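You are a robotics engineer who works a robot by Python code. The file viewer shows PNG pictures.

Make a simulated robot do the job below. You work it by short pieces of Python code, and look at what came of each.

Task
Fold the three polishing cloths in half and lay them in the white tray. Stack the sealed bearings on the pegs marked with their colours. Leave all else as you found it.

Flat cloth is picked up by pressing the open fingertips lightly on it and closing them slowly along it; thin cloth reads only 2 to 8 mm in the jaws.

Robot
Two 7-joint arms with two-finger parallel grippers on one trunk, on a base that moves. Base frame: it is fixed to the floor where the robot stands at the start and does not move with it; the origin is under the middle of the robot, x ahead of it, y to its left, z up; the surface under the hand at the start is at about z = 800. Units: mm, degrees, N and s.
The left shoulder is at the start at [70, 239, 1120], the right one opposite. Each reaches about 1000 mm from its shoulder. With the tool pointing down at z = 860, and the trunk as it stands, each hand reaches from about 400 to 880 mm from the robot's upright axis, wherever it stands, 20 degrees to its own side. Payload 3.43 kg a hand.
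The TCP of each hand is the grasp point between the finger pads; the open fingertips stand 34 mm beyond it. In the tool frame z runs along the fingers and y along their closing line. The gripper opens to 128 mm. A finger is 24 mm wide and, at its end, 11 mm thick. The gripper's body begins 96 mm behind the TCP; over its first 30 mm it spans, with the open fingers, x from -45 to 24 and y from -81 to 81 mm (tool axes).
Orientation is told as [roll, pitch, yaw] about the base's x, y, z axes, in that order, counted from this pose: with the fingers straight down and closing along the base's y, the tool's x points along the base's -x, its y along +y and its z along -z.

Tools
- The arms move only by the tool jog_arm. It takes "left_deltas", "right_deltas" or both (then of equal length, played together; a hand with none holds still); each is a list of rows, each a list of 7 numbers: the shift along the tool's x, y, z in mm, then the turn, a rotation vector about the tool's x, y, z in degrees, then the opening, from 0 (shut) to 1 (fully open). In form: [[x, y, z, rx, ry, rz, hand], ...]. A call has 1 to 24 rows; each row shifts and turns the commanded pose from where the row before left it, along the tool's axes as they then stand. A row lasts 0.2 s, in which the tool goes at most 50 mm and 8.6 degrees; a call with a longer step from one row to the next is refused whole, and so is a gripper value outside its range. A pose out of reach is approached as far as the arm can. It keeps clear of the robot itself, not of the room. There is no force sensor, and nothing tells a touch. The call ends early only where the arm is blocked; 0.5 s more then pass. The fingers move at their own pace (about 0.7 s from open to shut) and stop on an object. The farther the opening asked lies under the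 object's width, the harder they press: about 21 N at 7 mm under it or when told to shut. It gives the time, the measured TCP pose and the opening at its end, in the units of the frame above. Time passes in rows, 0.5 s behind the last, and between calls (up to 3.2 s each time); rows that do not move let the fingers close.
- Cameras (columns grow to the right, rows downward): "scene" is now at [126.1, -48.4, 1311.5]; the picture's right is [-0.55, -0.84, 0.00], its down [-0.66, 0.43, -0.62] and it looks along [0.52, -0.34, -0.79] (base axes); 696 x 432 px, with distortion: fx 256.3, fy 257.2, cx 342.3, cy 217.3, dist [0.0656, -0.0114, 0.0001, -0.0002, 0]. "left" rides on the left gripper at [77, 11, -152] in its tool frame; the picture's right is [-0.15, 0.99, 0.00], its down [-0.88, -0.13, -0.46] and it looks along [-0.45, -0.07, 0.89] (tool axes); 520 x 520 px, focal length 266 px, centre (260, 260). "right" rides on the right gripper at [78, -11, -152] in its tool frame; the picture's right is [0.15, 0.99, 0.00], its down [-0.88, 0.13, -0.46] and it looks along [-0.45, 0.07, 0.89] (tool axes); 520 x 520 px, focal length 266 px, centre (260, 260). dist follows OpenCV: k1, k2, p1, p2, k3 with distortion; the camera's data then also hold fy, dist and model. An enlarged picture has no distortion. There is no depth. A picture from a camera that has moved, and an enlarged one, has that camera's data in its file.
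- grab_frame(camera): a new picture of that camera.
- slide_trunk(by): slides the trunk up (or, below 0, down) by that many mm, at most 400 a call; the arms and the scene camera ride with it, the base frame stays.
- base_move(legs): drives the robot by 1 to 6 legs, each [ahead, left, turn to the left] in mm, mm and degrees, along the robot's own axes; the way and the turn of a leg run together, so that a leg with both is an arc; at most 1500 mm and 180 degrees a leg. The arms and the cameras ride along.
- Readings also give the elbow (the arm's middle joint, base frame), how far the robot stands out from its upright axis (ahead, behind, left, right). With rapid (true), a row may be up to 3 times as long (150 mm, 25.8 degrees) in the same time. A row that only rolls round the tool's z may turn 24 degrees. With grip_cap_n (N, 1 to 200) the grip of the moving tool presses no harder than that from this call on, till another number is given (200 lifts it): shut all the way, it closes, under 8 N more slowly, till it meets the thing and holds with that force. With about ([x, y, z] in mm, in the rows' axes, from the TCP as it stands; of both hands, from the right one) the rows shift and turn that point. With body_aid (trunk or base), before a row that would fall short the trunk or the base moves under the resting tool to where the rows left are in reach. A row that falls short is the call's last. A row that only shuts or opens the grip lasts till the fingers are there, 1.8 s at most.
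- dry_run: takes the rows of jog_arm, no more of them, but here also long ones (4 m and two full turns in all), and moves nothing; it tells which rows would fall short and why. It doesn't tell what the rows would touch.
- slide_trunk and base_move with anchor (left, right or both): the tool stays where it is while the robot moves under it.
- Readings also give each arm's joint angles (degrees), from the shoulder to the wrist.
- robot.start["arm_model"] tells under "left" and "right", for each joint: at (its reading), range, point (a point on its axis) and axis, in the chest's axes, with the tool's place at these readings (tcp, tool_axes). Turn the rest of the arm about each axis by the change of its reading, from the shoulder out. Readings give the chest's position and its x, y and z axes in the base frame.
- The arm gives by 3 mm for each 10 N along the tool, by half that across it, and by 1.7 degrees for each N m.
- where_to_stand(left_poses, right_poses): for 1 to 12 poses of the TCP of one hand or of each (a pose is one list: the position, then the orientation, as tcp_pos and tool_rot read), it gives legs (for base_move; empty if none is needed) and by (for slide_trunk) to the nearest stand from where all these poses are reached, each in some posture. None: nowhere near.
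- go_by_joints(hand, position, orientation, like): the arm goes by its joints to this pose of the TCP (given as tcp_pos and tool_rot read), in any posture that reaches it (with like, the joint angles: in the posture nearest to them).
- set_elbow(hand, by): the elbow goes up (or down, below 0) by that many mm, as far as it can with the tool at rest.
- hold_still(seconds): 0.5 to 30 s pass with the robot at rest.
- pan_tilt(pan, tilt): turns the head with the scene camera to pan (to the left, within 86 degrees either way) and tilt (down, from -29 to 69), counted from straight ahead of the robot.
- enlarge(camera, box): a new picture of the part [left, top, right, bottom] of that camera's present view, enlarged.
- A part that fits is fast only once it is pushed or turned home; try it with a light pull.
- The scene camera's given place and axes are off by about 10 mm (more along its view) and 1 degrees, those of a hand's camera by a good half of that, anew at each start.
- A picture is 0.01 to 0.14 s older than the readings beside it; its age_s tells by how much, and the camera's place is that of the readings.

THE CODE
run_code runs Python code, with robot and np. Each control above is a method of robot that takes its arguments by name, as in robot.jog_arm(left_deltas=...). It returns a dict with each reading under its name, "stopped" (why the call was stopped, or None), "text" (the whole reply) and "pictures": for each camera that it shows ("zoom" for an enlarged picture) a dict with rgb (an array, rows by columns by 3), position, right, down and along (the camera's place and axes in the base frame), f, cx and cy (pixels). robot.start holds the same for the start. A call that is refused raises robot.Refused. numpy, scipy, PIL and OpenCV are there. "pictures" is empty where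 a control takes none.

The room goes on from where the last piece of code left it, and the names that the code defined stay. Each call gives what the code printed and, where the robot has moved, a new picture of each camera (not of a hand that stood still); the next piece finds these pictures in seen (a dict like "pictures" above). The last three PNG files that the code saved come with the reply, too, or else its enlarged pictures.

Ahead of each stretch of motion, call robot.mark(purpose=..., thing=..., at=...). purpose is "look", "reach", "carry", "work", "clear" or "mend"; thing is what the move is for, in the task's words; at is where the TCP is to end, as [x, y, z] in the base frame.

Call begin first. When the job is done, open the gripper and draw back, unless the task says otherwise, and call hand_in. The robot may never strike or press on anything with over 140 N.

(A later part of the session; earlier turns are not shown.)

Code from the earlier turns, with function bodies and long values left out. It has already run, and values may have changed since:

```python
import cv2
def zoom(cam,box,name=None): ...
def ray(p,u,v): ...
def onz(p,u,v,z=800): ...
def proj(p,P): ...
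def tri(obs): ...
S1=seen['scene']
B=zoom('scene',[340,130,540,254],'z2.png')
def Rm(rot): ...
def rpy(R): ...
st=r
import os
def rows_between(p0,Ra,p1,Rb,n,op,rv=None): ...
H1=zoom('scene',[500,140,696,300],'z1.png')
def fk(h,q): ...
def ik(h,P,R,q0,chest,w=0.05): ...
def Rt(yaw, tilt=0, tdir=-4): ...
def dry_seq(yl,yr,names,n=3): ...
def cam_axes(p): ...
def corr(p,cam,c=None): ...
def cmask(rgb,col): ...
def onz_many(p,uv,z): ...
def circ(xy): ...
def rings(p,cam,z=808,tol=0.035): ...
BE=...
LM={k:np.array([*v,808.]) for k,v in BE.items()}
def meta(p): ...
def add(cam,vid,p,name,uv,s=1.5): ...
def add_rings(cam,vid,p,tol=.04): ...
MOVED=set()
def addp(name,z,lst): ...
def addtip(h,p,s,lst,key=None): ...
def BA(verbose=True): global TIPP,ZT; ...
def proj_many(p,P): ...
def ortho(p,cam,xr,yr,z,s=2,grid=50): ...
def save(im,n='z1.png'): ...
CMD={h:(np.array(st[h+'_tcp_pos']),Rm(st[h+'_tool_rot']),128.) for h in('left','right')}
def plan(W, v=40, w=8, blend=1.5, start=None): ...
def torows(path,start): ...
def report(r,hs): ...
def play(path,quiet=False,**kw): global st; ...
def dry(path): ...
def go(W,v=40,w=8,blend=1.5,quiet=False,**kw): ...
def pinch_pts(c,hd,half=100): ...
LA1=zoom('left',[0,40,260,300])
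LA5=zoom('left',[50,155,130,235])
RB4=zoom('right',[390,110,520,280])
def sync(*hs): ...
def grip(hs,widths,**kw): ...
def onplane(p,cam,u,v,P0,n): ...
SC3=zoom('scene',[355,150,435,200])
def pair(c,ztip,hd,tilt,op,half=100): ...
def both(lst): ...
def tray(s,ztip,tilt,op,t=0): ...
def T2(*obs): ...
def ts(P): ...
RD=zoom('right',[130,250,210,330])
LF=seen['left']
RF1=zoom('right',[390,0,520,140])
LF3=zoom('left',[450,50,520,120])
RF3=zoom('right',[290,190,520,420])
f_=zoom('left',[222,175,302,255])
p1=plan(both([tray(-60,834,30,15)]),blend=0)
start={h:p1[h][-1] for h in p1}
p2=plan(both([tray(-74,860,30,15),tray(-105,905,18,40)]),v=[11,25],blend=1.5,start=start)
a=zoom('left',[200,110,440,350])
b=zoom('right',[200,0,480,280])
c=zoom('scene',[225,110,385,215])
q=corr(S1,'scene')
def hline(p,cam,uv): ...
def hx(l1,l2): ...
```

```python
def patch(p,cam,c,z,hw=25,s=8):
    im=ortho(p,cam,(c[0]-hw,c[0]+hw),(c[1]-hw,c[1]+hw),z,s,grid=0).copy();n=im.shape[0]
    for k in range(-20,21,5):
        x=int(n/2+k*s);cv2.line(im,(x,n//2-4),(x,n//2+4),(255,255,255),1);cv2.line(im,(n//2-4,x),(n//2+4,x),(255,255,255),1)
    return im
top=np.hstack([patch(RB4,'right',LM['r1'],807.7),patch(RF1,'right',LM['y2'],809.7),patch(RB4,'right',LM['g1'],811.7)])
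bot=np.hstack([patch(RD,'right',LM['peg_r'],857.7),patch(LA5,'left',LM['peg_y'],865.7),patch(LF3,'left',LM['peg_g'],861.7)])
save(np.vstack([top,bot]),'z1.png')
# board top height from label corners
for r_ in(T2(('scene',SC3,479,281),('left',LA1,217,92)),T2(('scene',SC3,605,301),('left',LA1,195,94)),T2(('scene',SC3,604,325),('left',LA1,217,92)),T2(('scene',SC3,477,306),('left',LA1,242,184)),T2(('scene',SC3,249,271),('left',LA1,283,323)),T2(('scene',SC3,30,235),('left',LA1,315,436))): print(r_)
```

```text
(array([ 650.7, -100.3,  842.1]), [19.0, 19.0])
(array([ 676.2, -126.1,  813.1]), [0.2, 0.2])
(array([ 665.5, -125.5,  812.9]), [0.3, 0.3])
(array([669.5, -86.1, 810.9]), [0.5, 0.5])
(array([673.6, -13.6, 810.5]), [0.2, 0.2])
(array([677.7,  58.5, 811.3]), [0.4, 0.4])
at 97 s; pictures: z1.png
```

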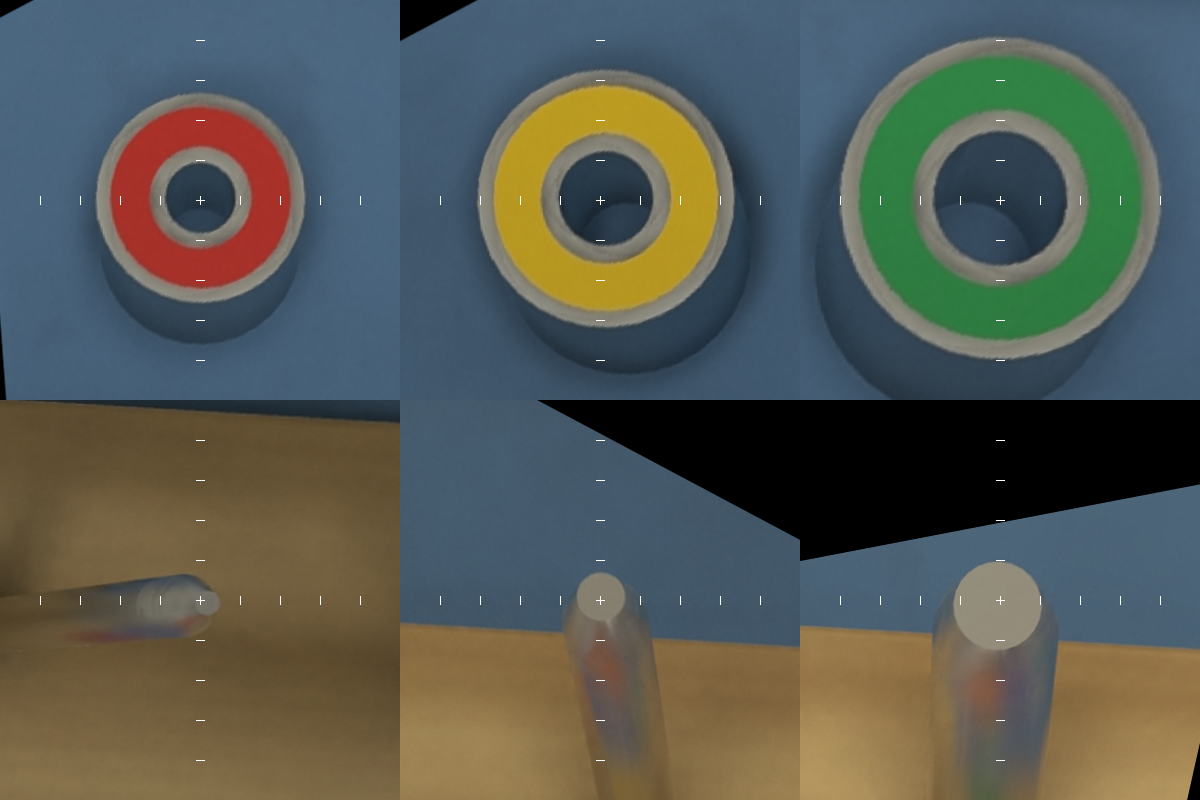

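```python
OD={'r':26.,'y':32.,'g':40.};HB={'r':8.,'y':10.,'g':12.};ZG={'r':803.0,'y':803.4,'g':803.8}
NAME={'r':'red','y':'yellow','g':'green'};BOARD=812.
HD=-3.4;Rb=Rt(HD,10,HD);ub=np.array([np.cos(np.radians(HD)),np.sin(np.radians(HD))])
def tcp_at(xy,ztip): return np.r_[np.array(xy[:2])+.5*ub,ztip]-34*Rb[:,2]
COUNT={'r':0,'y':0,'g':0}
# reach check for all bearings and pegs
W=[(tcp_at(LM['r1'],880),Rb,40)]
for k in['r1','peg_r','r3','r4','y4','g2','peg_g']: W.append((tcp_at(LM[k],803 if k in BE else 815),Rb,40))
print(dry(plan({'right':W},v=100,w=20,blend=0)))
sync('left','right')
k='r1';c=k[0]
Wr=[(tcp_at([605,30],885),Rt(-50,13,HD),40),(tcp_at(LM[k],845),Rb,OD[c]+14),(tcp_at(LM[k],812),Rb,OD[c]+14),(tcp_at(LM[k],ZG[c]+.3),Rb,OD[c]+14)]
park=np.array([520,350,975.])
Wl=[(CMD['left'][0]*.55+park*.45,Rt(-93.2,10,-3.2),80),(park,Rt(-93.2),128),(None,None,None),(None,None,None)]
pth=plan({'left':Wl,'right':Wr},v=[35,35,18,6],w=8.3,blend=1.5)
print(len(pth['right']),dry(pth))
```

```text
every row is in reach
16 every row is in reach
at 97 s; pictures: scene
```

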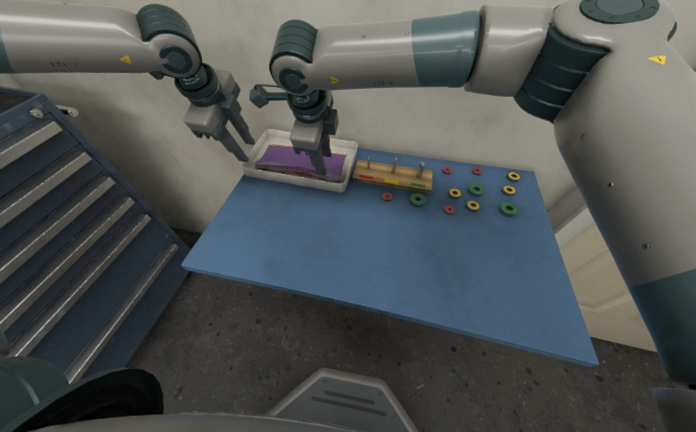

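```python
robot.mark(purpose='reach',thing='red sealed bearing',at=[*map(float,Wr[-1][0])])
play(pth)
def ringfit(p,cam,col,z,near,maxd=8):
    q=corr(p,cam);m=cmask(p['rgb'],col);cs,_=cv2.findContours(m,cv2.RETR_EXTERNAL,cv2.CHAIN_APPROX_NONE);best=None
    for c_ in cs:
        if len(c_)<60: continue
        Wd=onz_many(q,c_[:,0].astype(float),z)[:,:2];ce,r,sd=circ(Wd)
        if np.linalg.norm(ce-near[:2])<maxd and (best is None or len(c_)>best[3]): best=(ce,r,sd,len(c_))
    return best
def tipnow(h='right'):
    R=Rm(st[h+'_tool_rot']);return np.array(st[h+'_tcp_pos'])+34*R[:,2]
Z=zoom('right',[205,180,325,300]);save(Z['rgb'])
print('tip',tipnow(),ringfit(Z,'right','r',808,LM['r1']))
TS=zoom('scene',[225,110,385,215]);save(TS['rgb'],'z2.png')
```

```text
16 rows, t 100.3
left [520.3 350.4 974.7] err [ 0.3  0.4 -0.3] [ 0.1 -0.2  0.2] w 127.6 q [120.8, 59.9, -114.9, 116.0, -76.0, 85.5, 139.3] elb [284.0, 595.0, 1231.0]
right [616.9 -25.7 837.2] err [0.3 0.2 0.4] [-0.  -0.2  0.2] w 39.6 q [94.3, 18.4, -103.3, 99.9, -98.7, 76.6, -93.6] elb [486.0, -344.0, 1143.0]
tip [622.9 -26.  803.7] (array([620.4, -26.9]), np.float64(11.112484400050775), np.float64(0.05404120767258173), 334)
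at 100 s; pictures: scene, right, left, z1.png, z2.png
```

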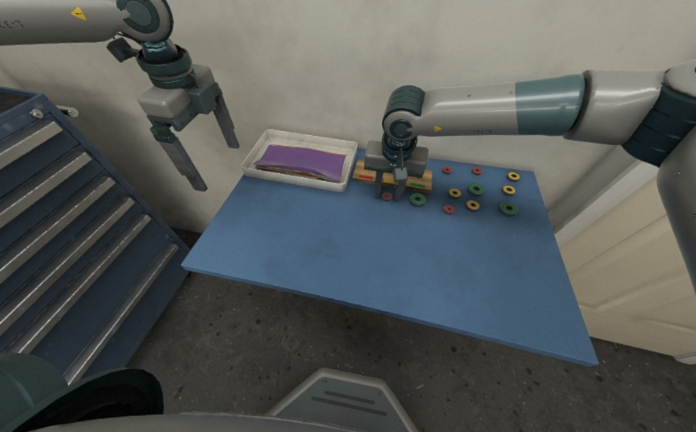

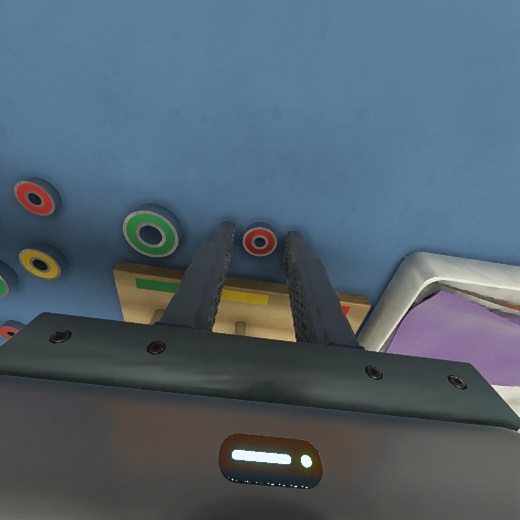

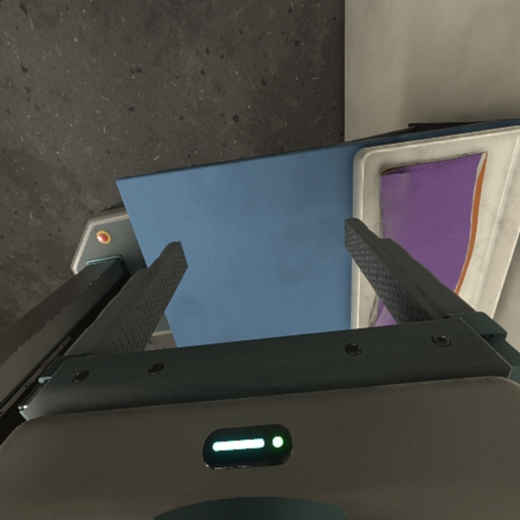

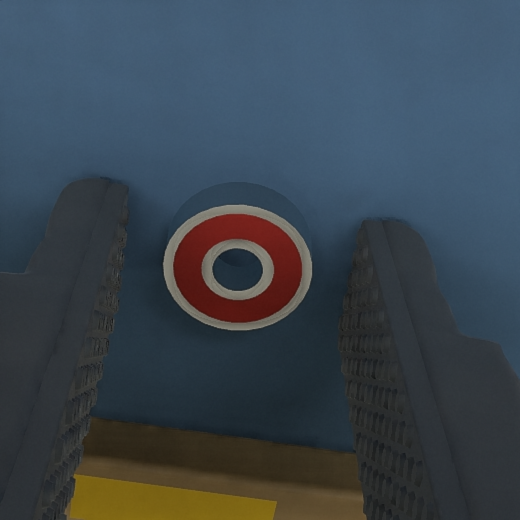

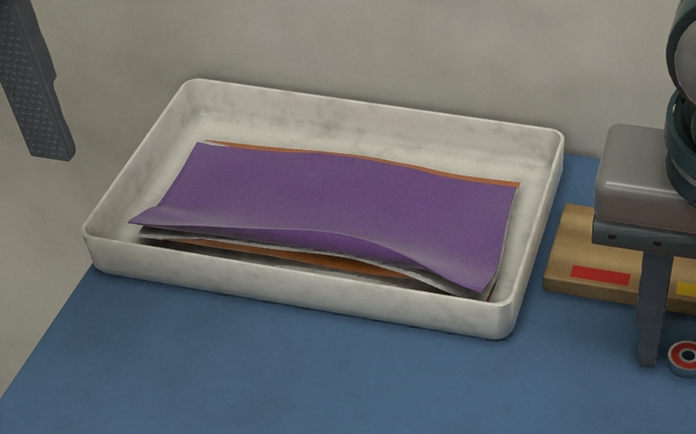

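```python
Za=zoom('right',[0,160,190,320])
print(add_rings('right','r7',Z),add_rings('right','r7',Za))
addtip('right',Z,st,[(1,-1,(128,183)),(1,1,(363,221))])
BA()
grip(['right'],[OD[c]-8])
def inhand(c,ztop_tool=None,show='z1.png'):
    # centre of the held bearing's top face in the tool frame
    Z=zoom('right',[210,190,310,290])
    T=np.array(st['right_tcp_pos']);R=Rm(st['right_tool_rot'])
    ztop=800+HB[c] if ztop_tool is None else (T+R@ztop_tool)[2]
    f=ringfit(Z,'right',c,ztop,tipnow())
    if show: save(Z['rgb'],show)
    if f is None: return None,None
    return R.T@(np.r_[f[0],ztop]-T),f
IH,f=inhand(c);print(IH.round(2).tolist(),f)
```

```text
['r1'] ['r2', 'y2', 'g1']
cost 52.9 n 483 ZT 799.8 +- 0.5 {'r': np.float64(7.6), 'y': np.float64(9.7), 'g': np.float64(11.7)} [11.8  0.8 34. ]
scene [0.52, -4.7, -9.51, 0.13, 0.4, 0.31] [1.06, 1.32, 1.03, 0.11, 0.09, 0.08]
left [-1.32, -1.63, -10.14, 0.36, -0.36, -0.33] [0.34, 0.45, 0.57, 0.08, 0.07, 0.07]
right [2.06, 1.1, -3.87, 0.57, -0.23, -0.47] [0.34, 0.45, 0.55, 0.09, 0.08, 0.07]
outliers [('right', 'tip', [-1.6, -2.0]), ('right', 'tip', [-2.0, -1.6])]
1 rows, t 100.8
right [617.  -25.8 837.2] err [0.4 0.1 0.4] [-0.1 -0.2  0.3] w 25.1 q [94.3, 18.3, -103.3, 99.8, -98.6, 76.7, -93.7] elb [486.0, -344.0, 1143.0]
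[1.49, -1.13, 29.4] (array([620.7, -27.2]), np.float64(10.8130700372273), np.float64(0.5958225993137328), 456)
at 101 s; pictures: scene, right, z1.png
```

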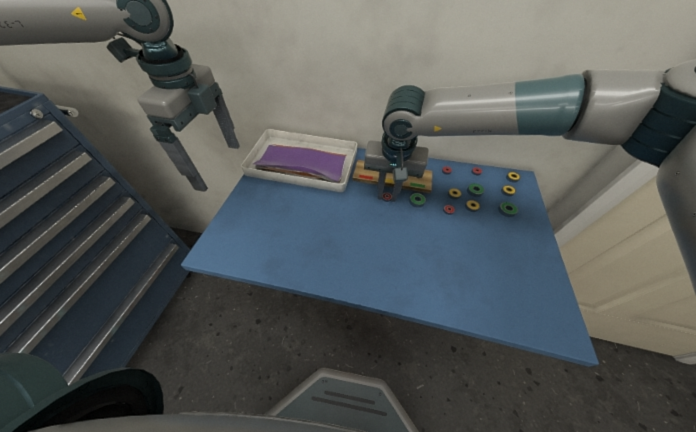

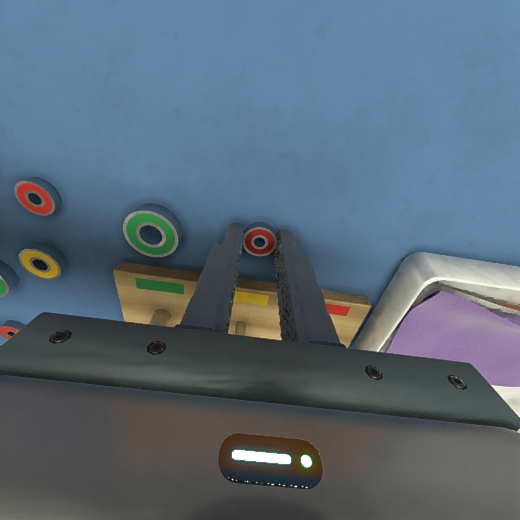

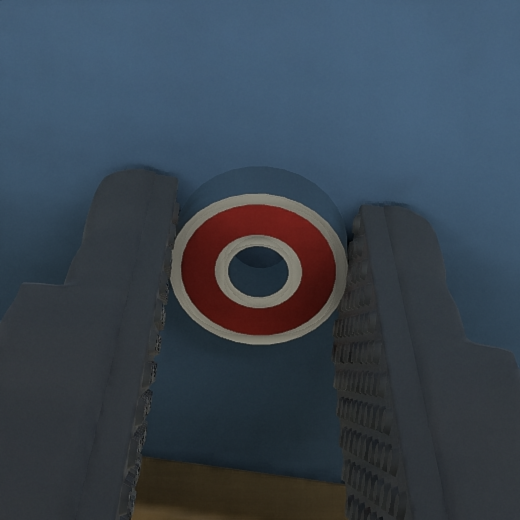

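```python
def cmask(rgb,col):
    h=cv2.cvtColor(cv2.GaussianBlur(rgb,(3,3),0),cv2.COLOR_RGB2HSV).astype(int);H,S,V=h[...,0],h[...,1],h[...,2]
    if col=='r': m=((H<8)|(H>171))&(S>115)&(V>25)
    if col=='y': m=(H>=19)&(H<33)&(S>165)&(V>40)
    if col=='g': m=(H>52)&(H<84)&(S>90)&(V>20)
    return m.astype(np.uint8)
IH,f=inhand(c,show=None);print(IH.round(2).tolist(),f)
def tcp_for(peg,zbot,c,IH):
    # TCP that puts the held bearing's axis on the peg, its underside at zbot
    return np.r_[peg[:2],zbot+HB[c]]-Rb@IH
peg=LM['peg_'+c]
P0=CMD['right'][0]
robot.mark(purpose='carry',thing='red sealed bearing',at=[*map(float,tcp_for(peg,BOARD+.8,c,IH))])
hov=tcp_for(peg,peg[2]+28,c,IH)
go({'right':[(P0+[0,0,20],Rb,None),(np.r_[P0[:2]*.72+hov[:2]*.28,hov[2]-2],Rb,None),(hov,Rb,None)]},v=[14,28,26],blend=2)
IH2,f=inhand(c,IH);print(IH2.round(2).tolist(),f)
Z=zoom('right',[210,170,310,270]);save(Z['rgb'],'z1.png')
Zs=zoom('scene',[340,135,400,185]);save(Zs['rgb'],'z2.png')
print('peg tip should be at',proj(corr(Z,'right'),peg))
```

```text
[1.35, -0.77, 29.43] (array([620.8, -26.8]), np.float64(11.112729543577395), np.float64(0.04716203805042529), 402)
10 rows, t 103.3
right [712.6  36.6 923.2] err [0.6 0.  0.4] [-0.2 -0.1  0.3] w 25.1 q [98.2, 6.2, -97.7, 72.2, -89.8, 82.4, -110.8] elb [496.0, -254.0, 1176.0]
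[1.52, -0.9, 29.4] (array([716.2,  35.4]), np.float64(11.122032757299687), np.float64(0.04711661788771923), 402)
peg tip should be at [267.2 255.3]
at 103 s; pictures: scene, right, z1.png, z2.png
```

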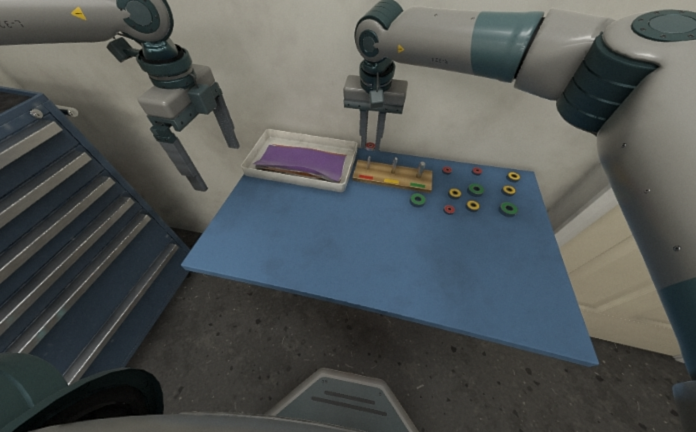

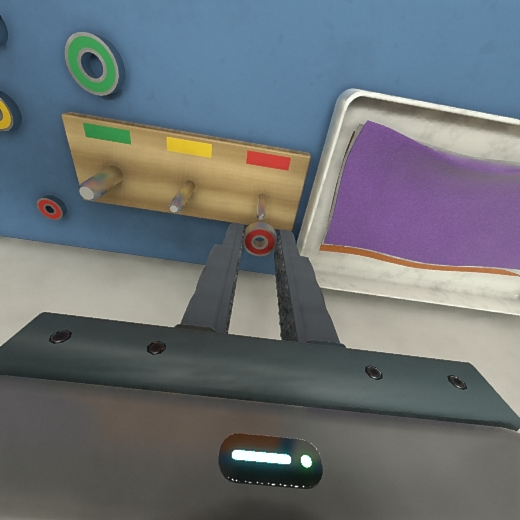

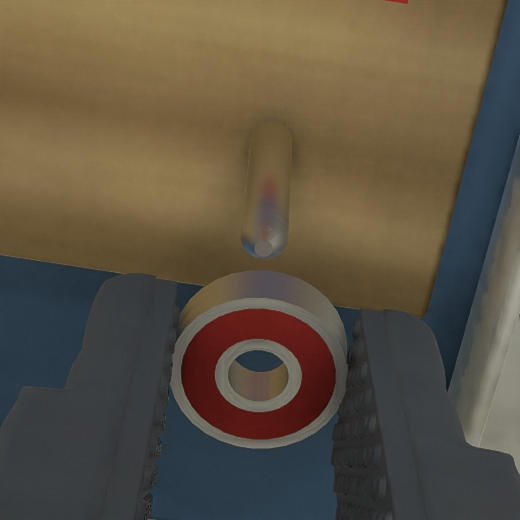

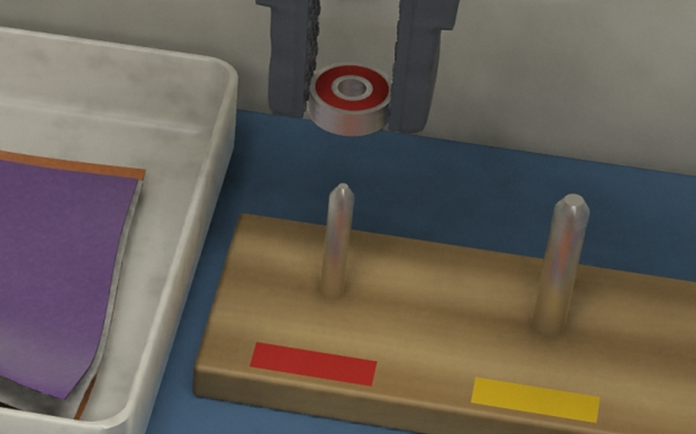

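```python
def ring_uv(p,cam,col,z,near):
    f=ringfit(p,cam,col,z,near,12);return proj(corr(p,cam),[*f[0],z])
T=np.array(st['right_tcp_pos']);R=Rm(st['right_tool_rot']);bt=T+R@IH2
uvh=ring_uv(Z,'right',c,bt[2],bt);uvs=ring_uv(Zs,'scene',c,bt[2],bt)
Bp=T2(('right',Z,*uvh),('scene',Zs,*uvs));Pp=T2(('right',Z,263.5,247.5),('scene',Zs,343.5,186))
print(bt,Bp,Pp,'rel',Bp[0]-Pp[0])
for z in(856,857,858,859): print(z,onz(corr(Z,'right'),263.5,247.5,z).round(2).tolist())
Zy=zoom('right',[150,170,210,230]);Zg=zoom('right',[65,155,125,215]);save(np.hstack([Zy['rgb'],Zg['rgb']]),'z1.png')
```

```text
[716.2  35.4 894. ] (array([715.3,  35.9, 895.3]), [0.5, 0.5]) (array([713.6,  35.2, 859.1]), [0.4, 0.4]) rel [ 1.7  0.7 36.3]
856 [715.23, 34.85, 856.0]
857 [714.71, 34.83, 857.0]
858 [714.19, 34.82, 858.0]
859 [713.67, 34.8, 859.0]
at 103 s; pictures: z1.png
```

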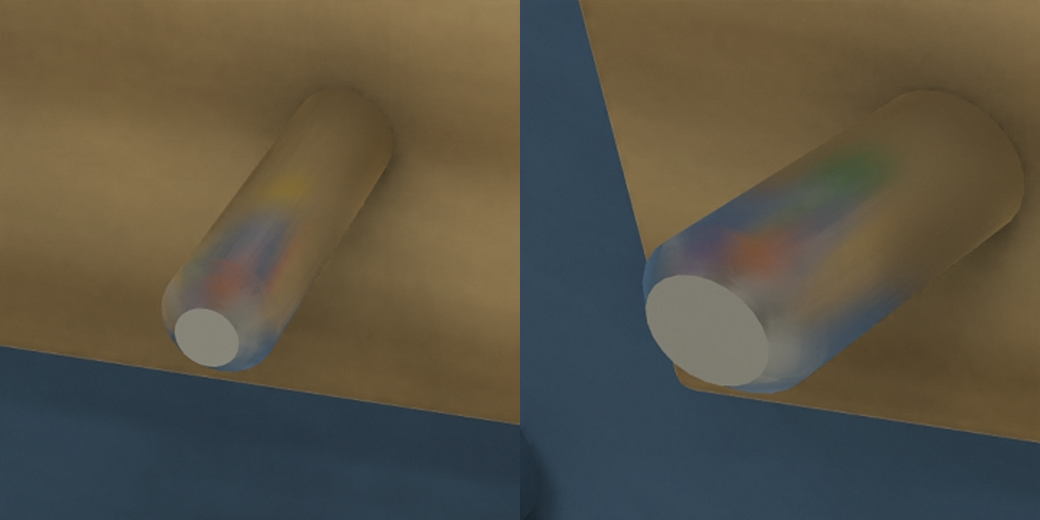

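```python
PEG={'r':np.array([714.3,34.8,858.]),'y':onz(corr(Zy,'right'),207,337.5,866),'g':onz(corr(Zg,'right'),186.5,330,862)}
print({k:v.round(2).tolist() for k,v in PEG.items()})
def insert(c,IH,gap=.8):
    sync('right');peg=PEG[c];seat=BOARD+COUNT[c]*HB[c]
    W=[(tcp_for(peg,peg[2]+5,c,IH),Rb,None),(tcp_for(peg,peg[2]-8,c,IH),Rb,None),(tcp_for(peg,seat+gap+3,c,IH),Rb,None),(tcp_for(peg,seat+gap,c,IH),Rb,None)]
    go({'right':W},v=[16,5.5,12,4],blend=1)
    T=np.array(st['right_tcp_pos']);R=Rm(st['right_tool_rot'])
    ih,f=inhand(c,IH);print('in hand',None if ih is None else (ih-IH).round(2).tolist(),f,'underside',round((T+R@IH)[2]-HB[c],1),'seat',seat)
    Zs=zoom('scene',[345,140,445,202]);save(Zs['rgb'],'z2.png')
insert(c,IH2)
```

```text
{'r': [714.3, 34.8, 858.0], 'y': [710.05, -36.75, 866.0], 'g': [705.69, -108.4, 862.0]}
9 rows, t 105.5
right [710.9  36.3 851.1] err [0.1 0.4 1.1] [ 0.3 -0.  -0.2] w 25.1 q [92.8, 6.3, -100.3, 72.7, -94.0, 77.5, -108.8] elb [499.0, -254.0, 1135.0]
in hand [0.35, -0.03, -0.06] (array([714.1,  35.3]), np.float64(8.590847013369846), np.float64(3.1436842624762464), 768) underside 813.9 seat 812.0
at 105 s; pictures: scene, right, z1.png, z2.png
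```

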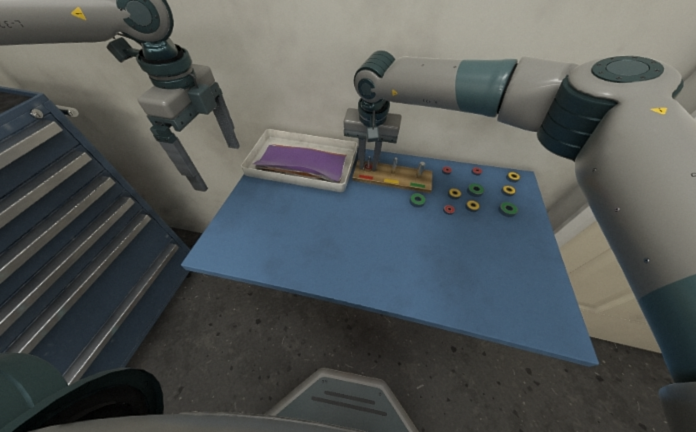

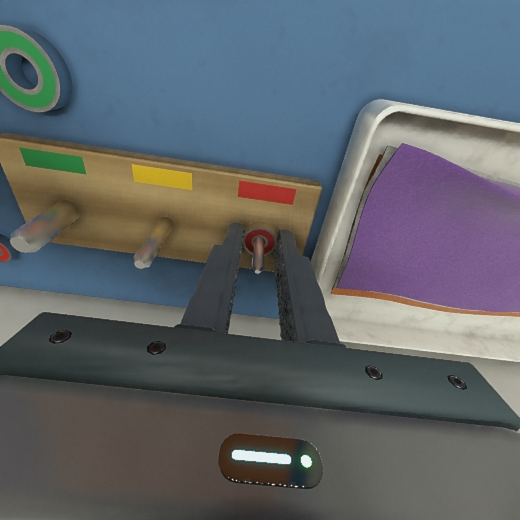

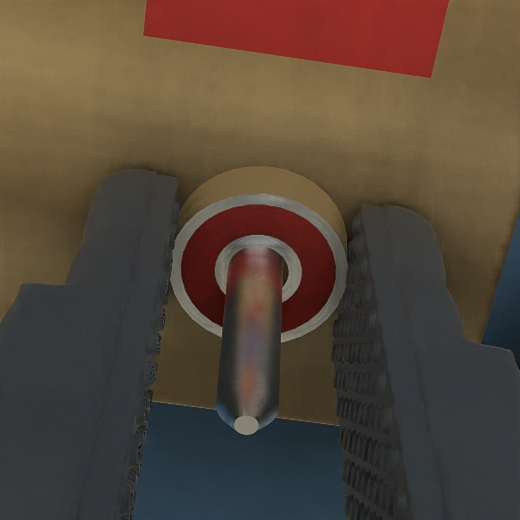

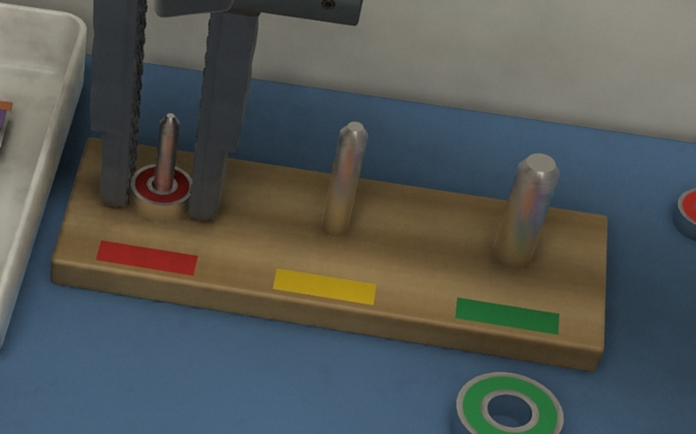

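```python
Zi=zoom('right',[210,190,310,290])
print('peg r local',T2(('right',Z,263.5,247.5),('right',Zi,246,425)))
def release(c,k):
    COUNT[c]+=1;MOVED.add(k)
    P=CMD['right'][0];up=np.r_[P[:2],tcp_at([0,0],PEG[c][2]+14)[2]]
    robot.mark(purpose='clear',thing=NAME[c]+' sealed bearing',at=[*map(float,up)])
    p1=[(P,Rb,OD[c]+12)]
    p2=plan({'right':[(up,Rb,None)]},v=26,blend=1.2,start={'right':p1[0]})
    play({'right':p1+p2['right']},quiet=True)
def reach(k):
    c=k[0];sync('right');b=LM[k][:2]+OFF;cur=tipnow()[:2];op=OD[c]+14
    # stay above the pegs until clear of the board
    d=b-cur;ts_=np.linspace(0,1,101);pts=cur+ts_[:,None]*d
    near=(pts[:,0]>672)&(pts[:,1]>-160);t1=min(ts_[near].max()+.05,.95) if near.any() else .3
    W=[]
    t0=min(20/np.linalg.norm(d),t1/2)
    W+=[(tcp_at(cur+t0*d,881),Rb,op),(tcp_at(cur+t1*d,881),Rb,op),(tcp_at(b,836),Rb,op),(tcp_at(b,ZG[c]+8),Rb,op),(tcp_at(b,ZG[c]),Rb,op)]
    pth=plan({'right':W},v=[36,40,38,20,7],blend=1.5)
    t=dry(pth)
    if not t.startswith('every'): print(t);return False
    robot.mark(purpose='reach',thing=NAME[c]+' sealed bearing',at=[*map(float,W[-1][0])])
    r=play(pth)
    Z=zoom('right',[200,180,320,300]);save(Z['rgb'],'z1.png');f=ringfit(Z,'right',c,800+HB[c],tipnow())
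    print('tip',tipnow(),'ring',f)
    return (not r['stopped']) and f is not None and np.linalg.norm(f[0]-tipnow()[:2])<4 and abs(tipnow()[2]-ZG[c])<1.3
OFF=np.array([-1.2,-.4])
release('r','r1')
Zs=zoom('scene',[345,140,445,202]);save(Zs['rgb'],'z2.png')
print(reach('g1'))
```

```text
peg r local (array([714.4,  34.8, 857.6]), [0.0, 0.0])
9 rows, t 109.9
right [ 616.4 -106.9  837.6] err [0.5 0.4 0.3] [0.  0.1 0.2] w 54.0 q [94.2, 28.8, -103.3, 105.3, -99.5, 76.4, -98.6] elb [460.0, -418.0, 1141.0]
tip [ 622.2 -107.2  804.1] ring (array([ 621.3, -107.6]), np.float64(17.392806171055344), np.float64(0.0576664756606111), 527)
True
at 110 s; pictures: scene, right, z2.png, z1.png
```

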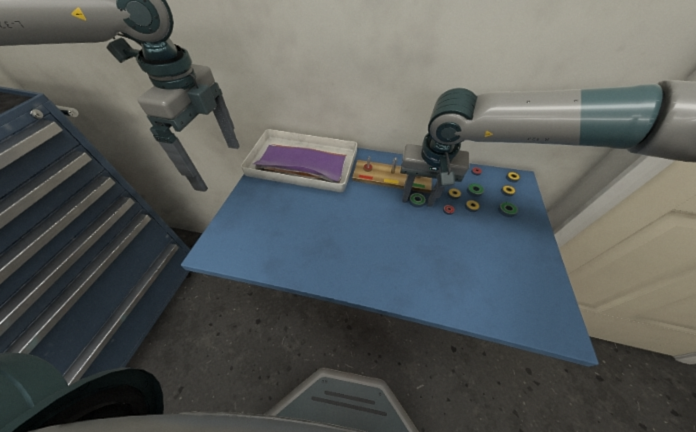

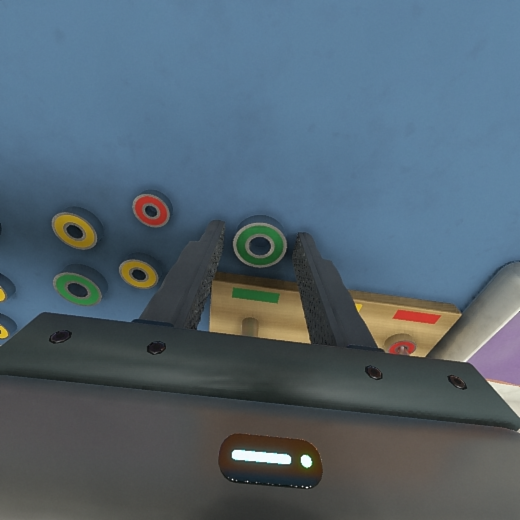

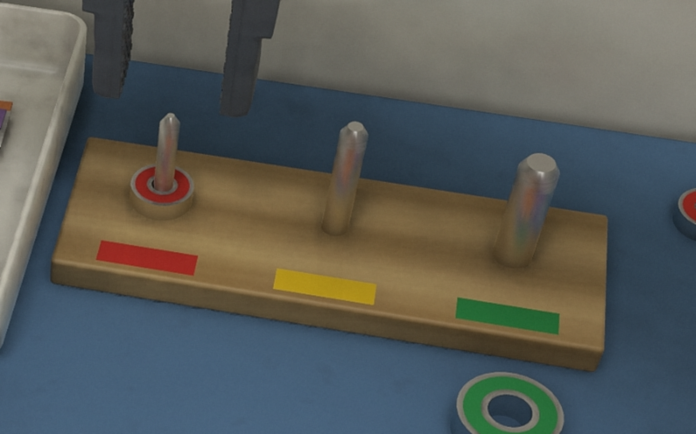

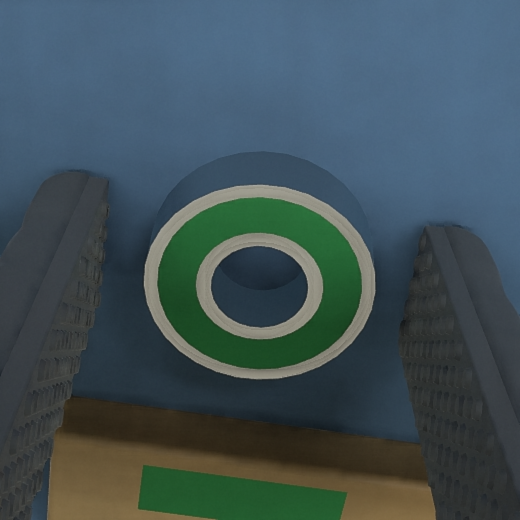

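```python
def pick_carry(k):
    global IH
    c=k[0];peg=PEG[c]
    grip(['right'],[OD[c]-8],quiet=True)
    IH,f=inhand(c);print('width',st['right_width'],'in hand',None if IH is None else IH.round(2).tolist(),f)
    if IH is None or abs(st['right_width']-OD[c]+1)>2.5 or f[2]>.3: return False
    sync('right');P0=CMD['right'][0];hov=tcp_for(peg,peg[2]+13,c,IH);top=tcp_for(peg,880,c,IH)[2]
    cur=tipnow()[:2];d=peg[:2]-cur;ts_=np.linspace(0,1,101);pts=cur+ts_[:,None]*d
    near=np.min([np.linalg.norm(pts-PEG[q][:2],axis=1) for q in'ryg'],0)<62
    t1=max(ts_[near].min(),.15);D=hov[:2]-P0[:2]
    W=[(P0+[0,0,24],Rb,None),(np.r_[P0[:2]+t1*D,top],Rb,None),(np.r_[P0[:2]+max(t1,1-18/np.linalg.norm(D))*D,top],Rb,None),(hov,Rb,None)]
    robot.mark(purpose='carry',thing=NAME[c]+' sealed bearing',at=[*map(float,tcp_for(peg,BOARD+COUNT[c]*HB[c]+1,c,IH))])
    r=go({'right':W},v=[16,34,38,22],blend=1.8)
    ih,f=inhand(c,IH)
    print('after carry',None if ih is None else (ih-IH).round(2).tolist(),f)
    if ih is None or r['stopped'] or np.linalg.norm(ih-IH)>.8 or f[2]>.3: return False
    IH=ih;return True
def pegview(q,name=None):
    u,v=proj(corr(seen_now('right'),'right'),PEG[q]);box=[int(u-25),int(v-25),int(u+25),int(v+25)]
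    if min(box)<0 or max(box)>520: return None
    Z=zoom('right',box);im=Z['rgb'].copy();u,v=proj(corr(Z,'right'),PEG[q]);cv2.drawMarker(im,(int(round(u)),int(round(v))),(255,0,255),cv2.MARKER_CROSS,14,1);return im
def seen_now(cam):
    return robot.grab_frame(camera=cam)['pictures'][cam]
ok=pick_carry('g1');print(ok)
ims=[pegview(q) for q in'yr'];save(np.hstack([i for i in ims if i is not None]),'z2.png')
```

```text
width 39.3 in hand [-0.41, -0.89, 25.85] (array([ 621.2, -107.5]), np.float64(17.42282679175479), np.float64(0.052450363646959625), 638)
8 rows, t 112.6
right [ 700.2 -107.6  912.7] err [-0.7 -0.4  0.3] [-0.  -0.4 -0.2] w 39.1 q [98.9, 24.6, -99.8, 88.1, -91.4, 79.9, -112.6] elb [469.0, -388.0, 1177.0]
after carry [-0.09, -0.07, 0.02] (array([ 705.3, -108.9]), np.float64(17.49048615460042), np.float64(0.06761971718165437), 638)
True
at 113 s; pictures: scene, right, z1.png, z2.png
```

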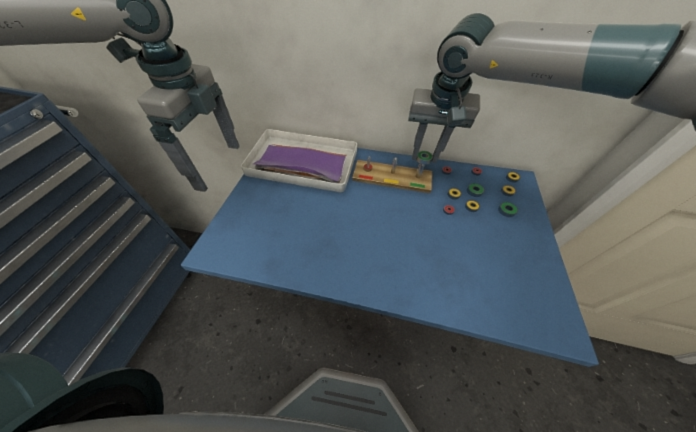

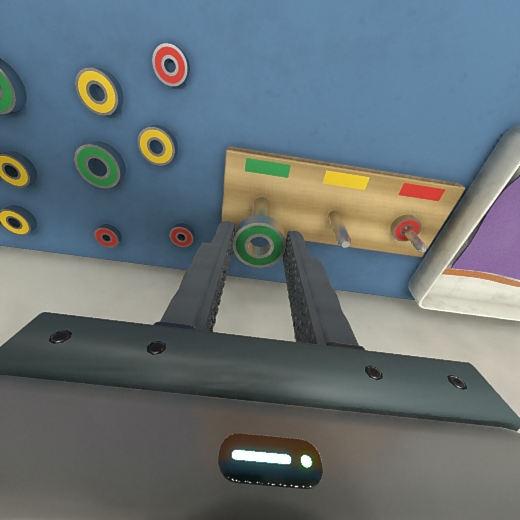

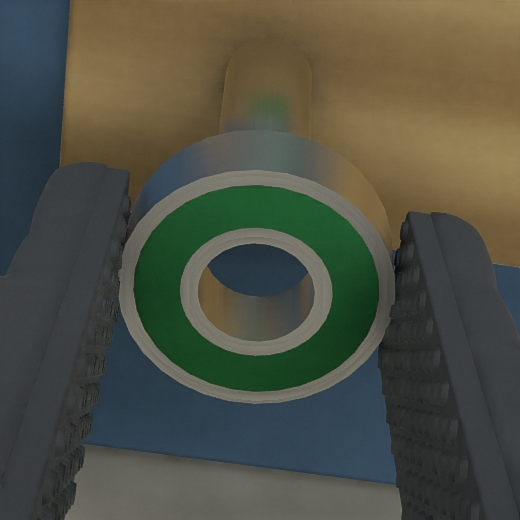

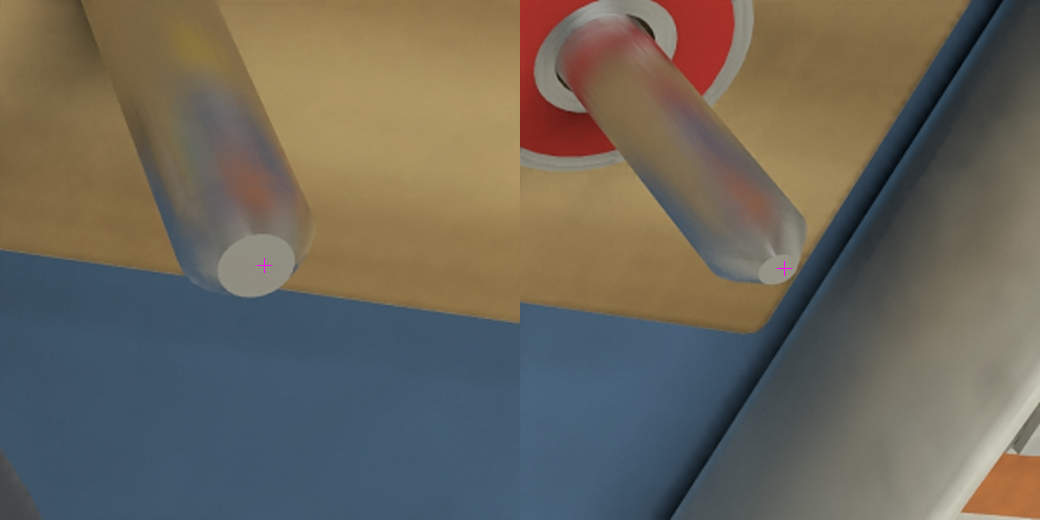

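```python
PEG['g'][1]-=.5;PEG['y'][1]-=.3
def insert(c,IH,gap=1.2):
    sync('right');peg=PEG[c];seat=BOARD+COUNT[c]*HB[c];z1=max(peg[2]-8,seat+gap+3.5)
    W=[(tcp_for(peg,peg[2]+4,c,IH),Rb,None),(tcp_for(peg,z1,c,IH),Rb,None),(tcp_for(peg,seat+gap+3,c,IH),Rb,None),(tcp_for(peg,seat+gap,c,IH),Rb,None)]
    r=go({'right':W},v=[12,5.5,12,4],blend=1)
    T=np.array(st['right_tcp_pos']);R=Rm(st['right_tool_rot']);under=(T+R@IH)[2]-HB[c]
    Z=zoom('right',[210,190,310,290]);im=Z['rgb'].copy();q=corr(Z,'right')
    for P,col in((T+R@IH,(0,255,255)),(peg,(255,0,255))):
        u,v=proj(q,P);cv2.drawMarker(im,(int(round(u)),int(round(v))),col,cv2.MARKER_CROSS,14,1)
    save(im,'z1.png');print('underside',round(under,1),'seat',seat,'width',st['right_width'])
    return (not r['stopped']) and under-seat<3.2
print(insert('g',IH))
```

```text
8 rows, t 114.5
right [ 701.4 -107.7  851.4] err [ 0.6 -0.1  0.8] [-0.2  0.1  0.3] w 39.1 q [94.1, 24.1, -101.7, 87.2, -95.3, 76.2, -112.6] elb [474.0, -385.0, 1142.0]
underside 814.0 seat 812.0 width 39.1
True
at 114 s; pictures: scene, right, z1.png
```

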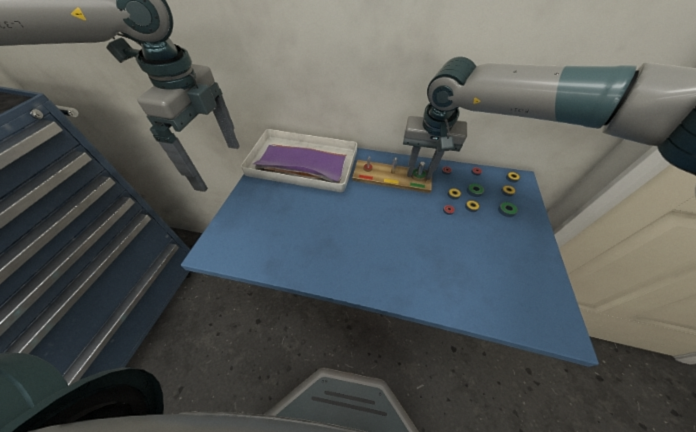

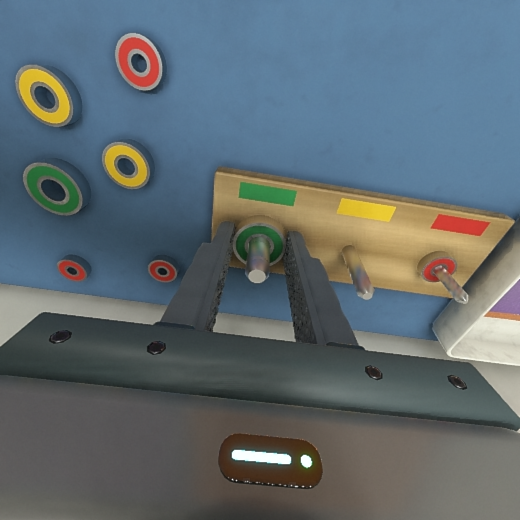

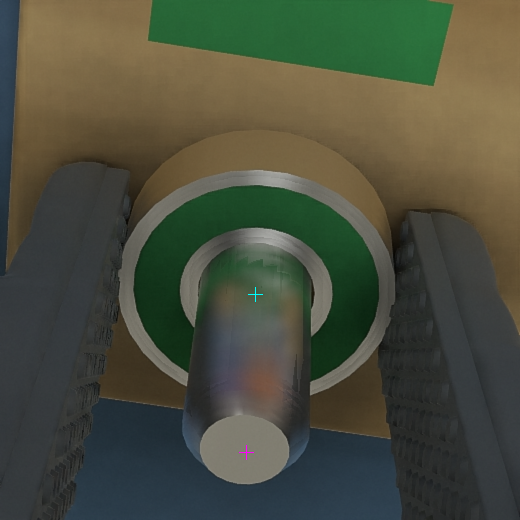

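```python
release('g','g1')
ok=reach('y2') and pick_carry('y2');print(ok)
ims=[pegview(q) for q in'gr'];save(np.hstack([i for i in ims if i is not None]),'z2.png')
```

```text
8 rows, t 118.2
right [ 655.9 -205.6  836.6] err [-1.  -0.3 -0.3] [ 0.2  0.2 -0.2] w 46.0 q [94.0, 38.3, -103.2, 100.4, -98.1, 74.6, -112.6] elb [426.0, -480.0, 1136.0]
tip [ 661.7 -205.8  803.1] ring (array([ 662.1, -205.9]), np.float64(13.665603582542635), np.float64(0.05526145505695869), 410)
width 31.0 in hand [-1.82, -0.88, 26.9] (array([ 662.1, -206.1]), np.float64(13.69066069408849), np.float64(0.047924143863001326), 495)
10 rows, t 121.3
right [703.8 -36.1 915.3] err [ 0.2 -0.3  0.1] [ 0.2 -0.1 -0.3] w 30.9 q [98.4, 16.0, -98.7, 82.1, -90.7, 80.9, -110.1] elb [487.0, -327.0, 1176.0]
after carry [-0.15, -0.07, 0.03] (array([710.4, -37.4]), np.float64(13.73368057975639), np.float64(0.04956856671976353), 496)
True
at 121 s; pictures: scene, right, z1.png, z2.png
```

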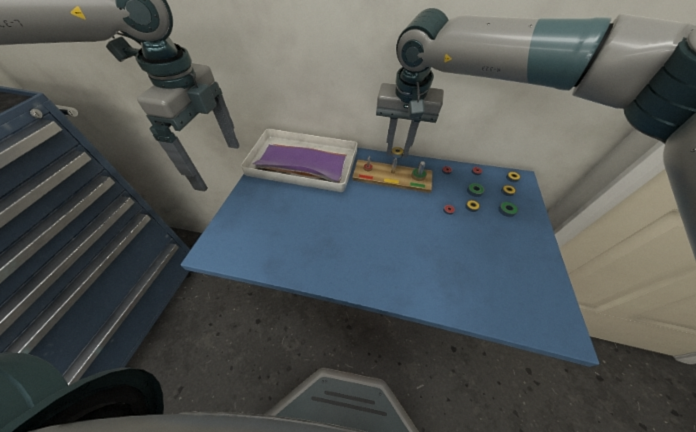

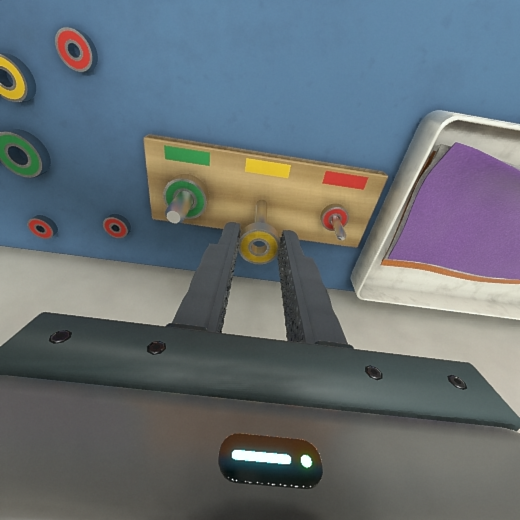

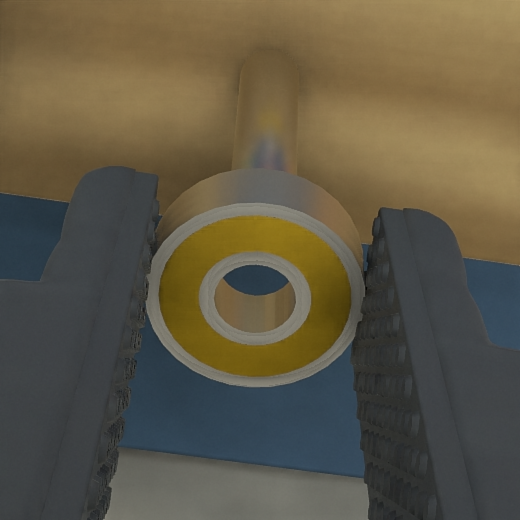

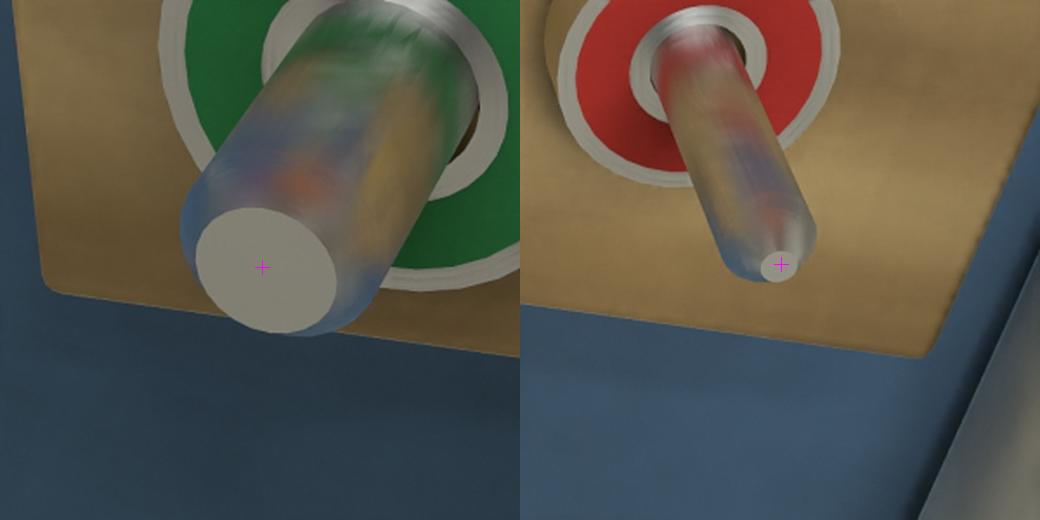

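```python
def views(c): 
    ims=[pegview(q) for q in'gyr' if q!=c];ims=[i for i in ims if i is not None]
    if ims: save(np.hstack(ims),'z2.png')
ok=insert('y',IH);print('on',ok);os.replace('z1.png','z3.png')
if ok:
    release('y','y2')
    ok=reach('r3') and pick_carry('r3');print(ok);views('r')
```

```text
9 rows, t 123.5
right [703.9 -35.4 850.3] err [0.4 0.3 0.9] [-0.2 -0.2  0.3] w 30.9 q [94.2, 15.3, -102.2, 81.8, -94.4, 76.1, -109.3] elb [491.0, -322.0, 1143.0]
underside 814.2 seat 812.0 width 30.9
on True
9 rows, t 127.5
right [ 750.5 -193.3  836.6] err [ 0.1 -0.7  0.1] [ 0.1  0.1 -0.3] w 39.9 q [92.9, 28.8, -102.9, 77.8, -93.3, 73.1, -126.0] elb [461.0, -418.0, 1132.0]
tip [ 756.3 -193.6  803.1] ring (array([ 755. , -193.3]), np.float64(11.102762237893248), np.float64(0.053726111966813234), 334)
width 24.6 in hand [0.02, -0.93, 28.92] (array([ 754.8, -194.5]), np.float64(11.107577267615405), np.float64(0.05020412654636623), 402)
11 rows, t 130.9
right [708.8  35.7 907.9] err [-0.6 -0.3  0.4] [ 0.1 -0.2  0.1] w 24.4 q [97.4, 6.8, -98.6, 73.8, -90.6, 80.8, -109.4] elb [496.0, -258.0, 1170.0]
after carry [0.04, 0.02, -0.01] (array([713.8,  34.6]), np.float64(11.139886471627106), np.float64(0.052456211991219893), 403)
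True
at 131 s; pictures: scene, right, z3.png, z1.png, z2.png
```

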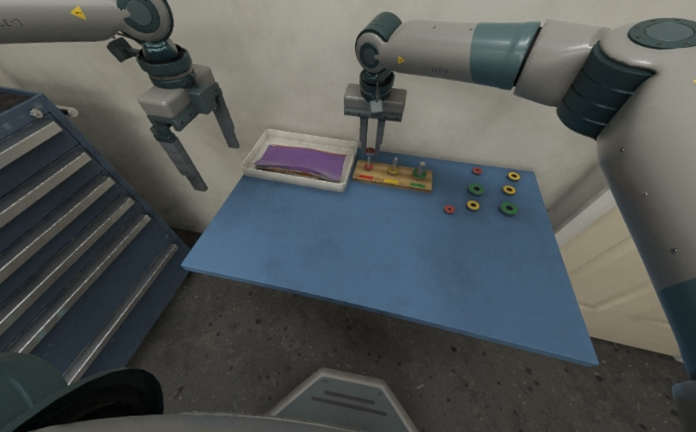

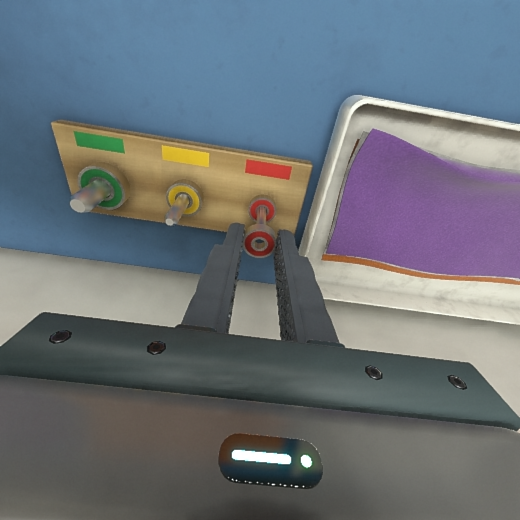

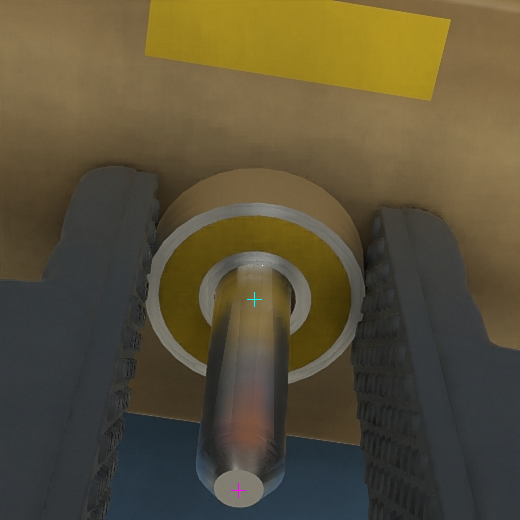

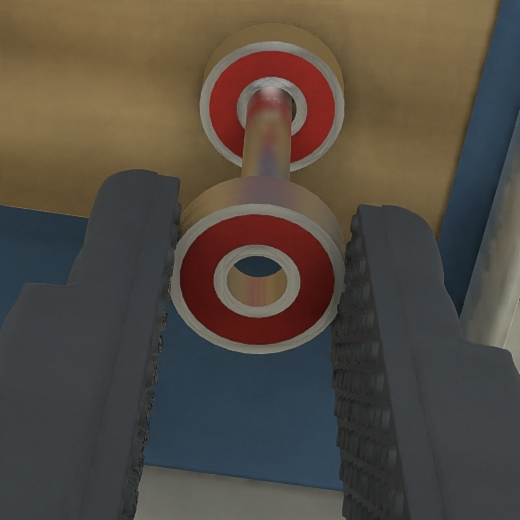

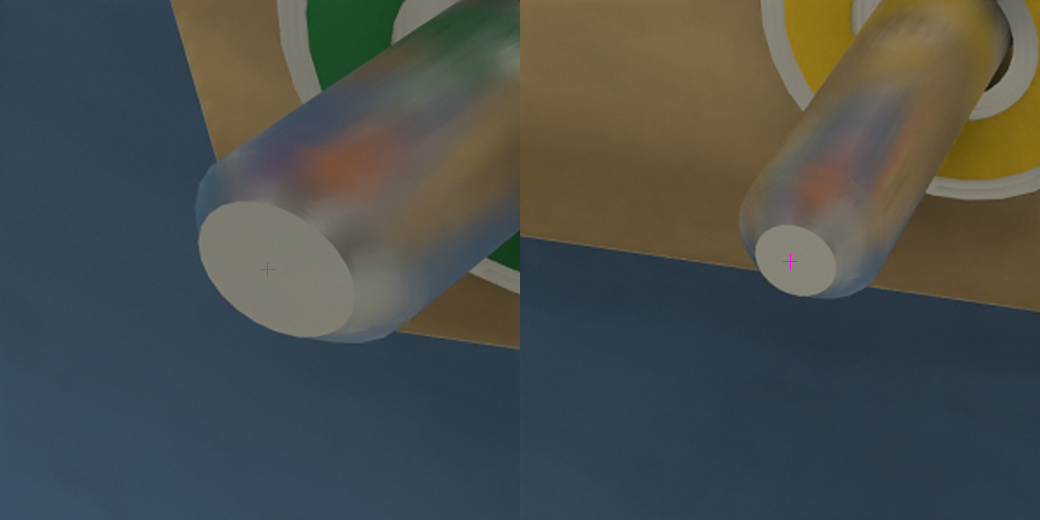

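```python
def top_z(c,cam='right',z0=None):
    # height at which the visible part of the coloured ring is centred on the peg axis
    P=np.r_[PEG[c][:2],z0 or BOARD+COUNT[c]*HB[c]];u,v=proj(corr(seen_now(cam),cam),P);hw=34 if cam=='right' else 14
    Z=zoom(cam,[max(0,int(u-hw)),int(v-hw),int(u+hw),int(v+hw)]);q=corr(Z,cam);m=cmask(Z['rgb'],c)
    cs,_=cv2.findContours(m,cv2.RETR_EXTERNAL,cv2.CHAIN_APPROX_NONE);pts=np.vstack([x[:,0] for x in cs if len(x)>80]).astype(float)
    rr={'r':11.12,'y':13.7,'g':17.45}[c];best=[]
    for z in np.arange(P[2]-8,P[2]+8,.2):
        d=np.linalg.norm(onz_many(q,pts,z)[:,:2]-P[:2],axis=1);best.append((np.exp(-((d-rr)/.4)**2).sum(),z))
    return round(max(best)[1],1)
print({c:top_z(c) for c in'ryg'})
```

```text
{'r': np.float64(822.6), 'y': np.float64(823.4), 'g': np.float64(824.8)}
at 131 s; pictures: 247_zoom.png, 249_zoom.png, 251_zoom.png
```

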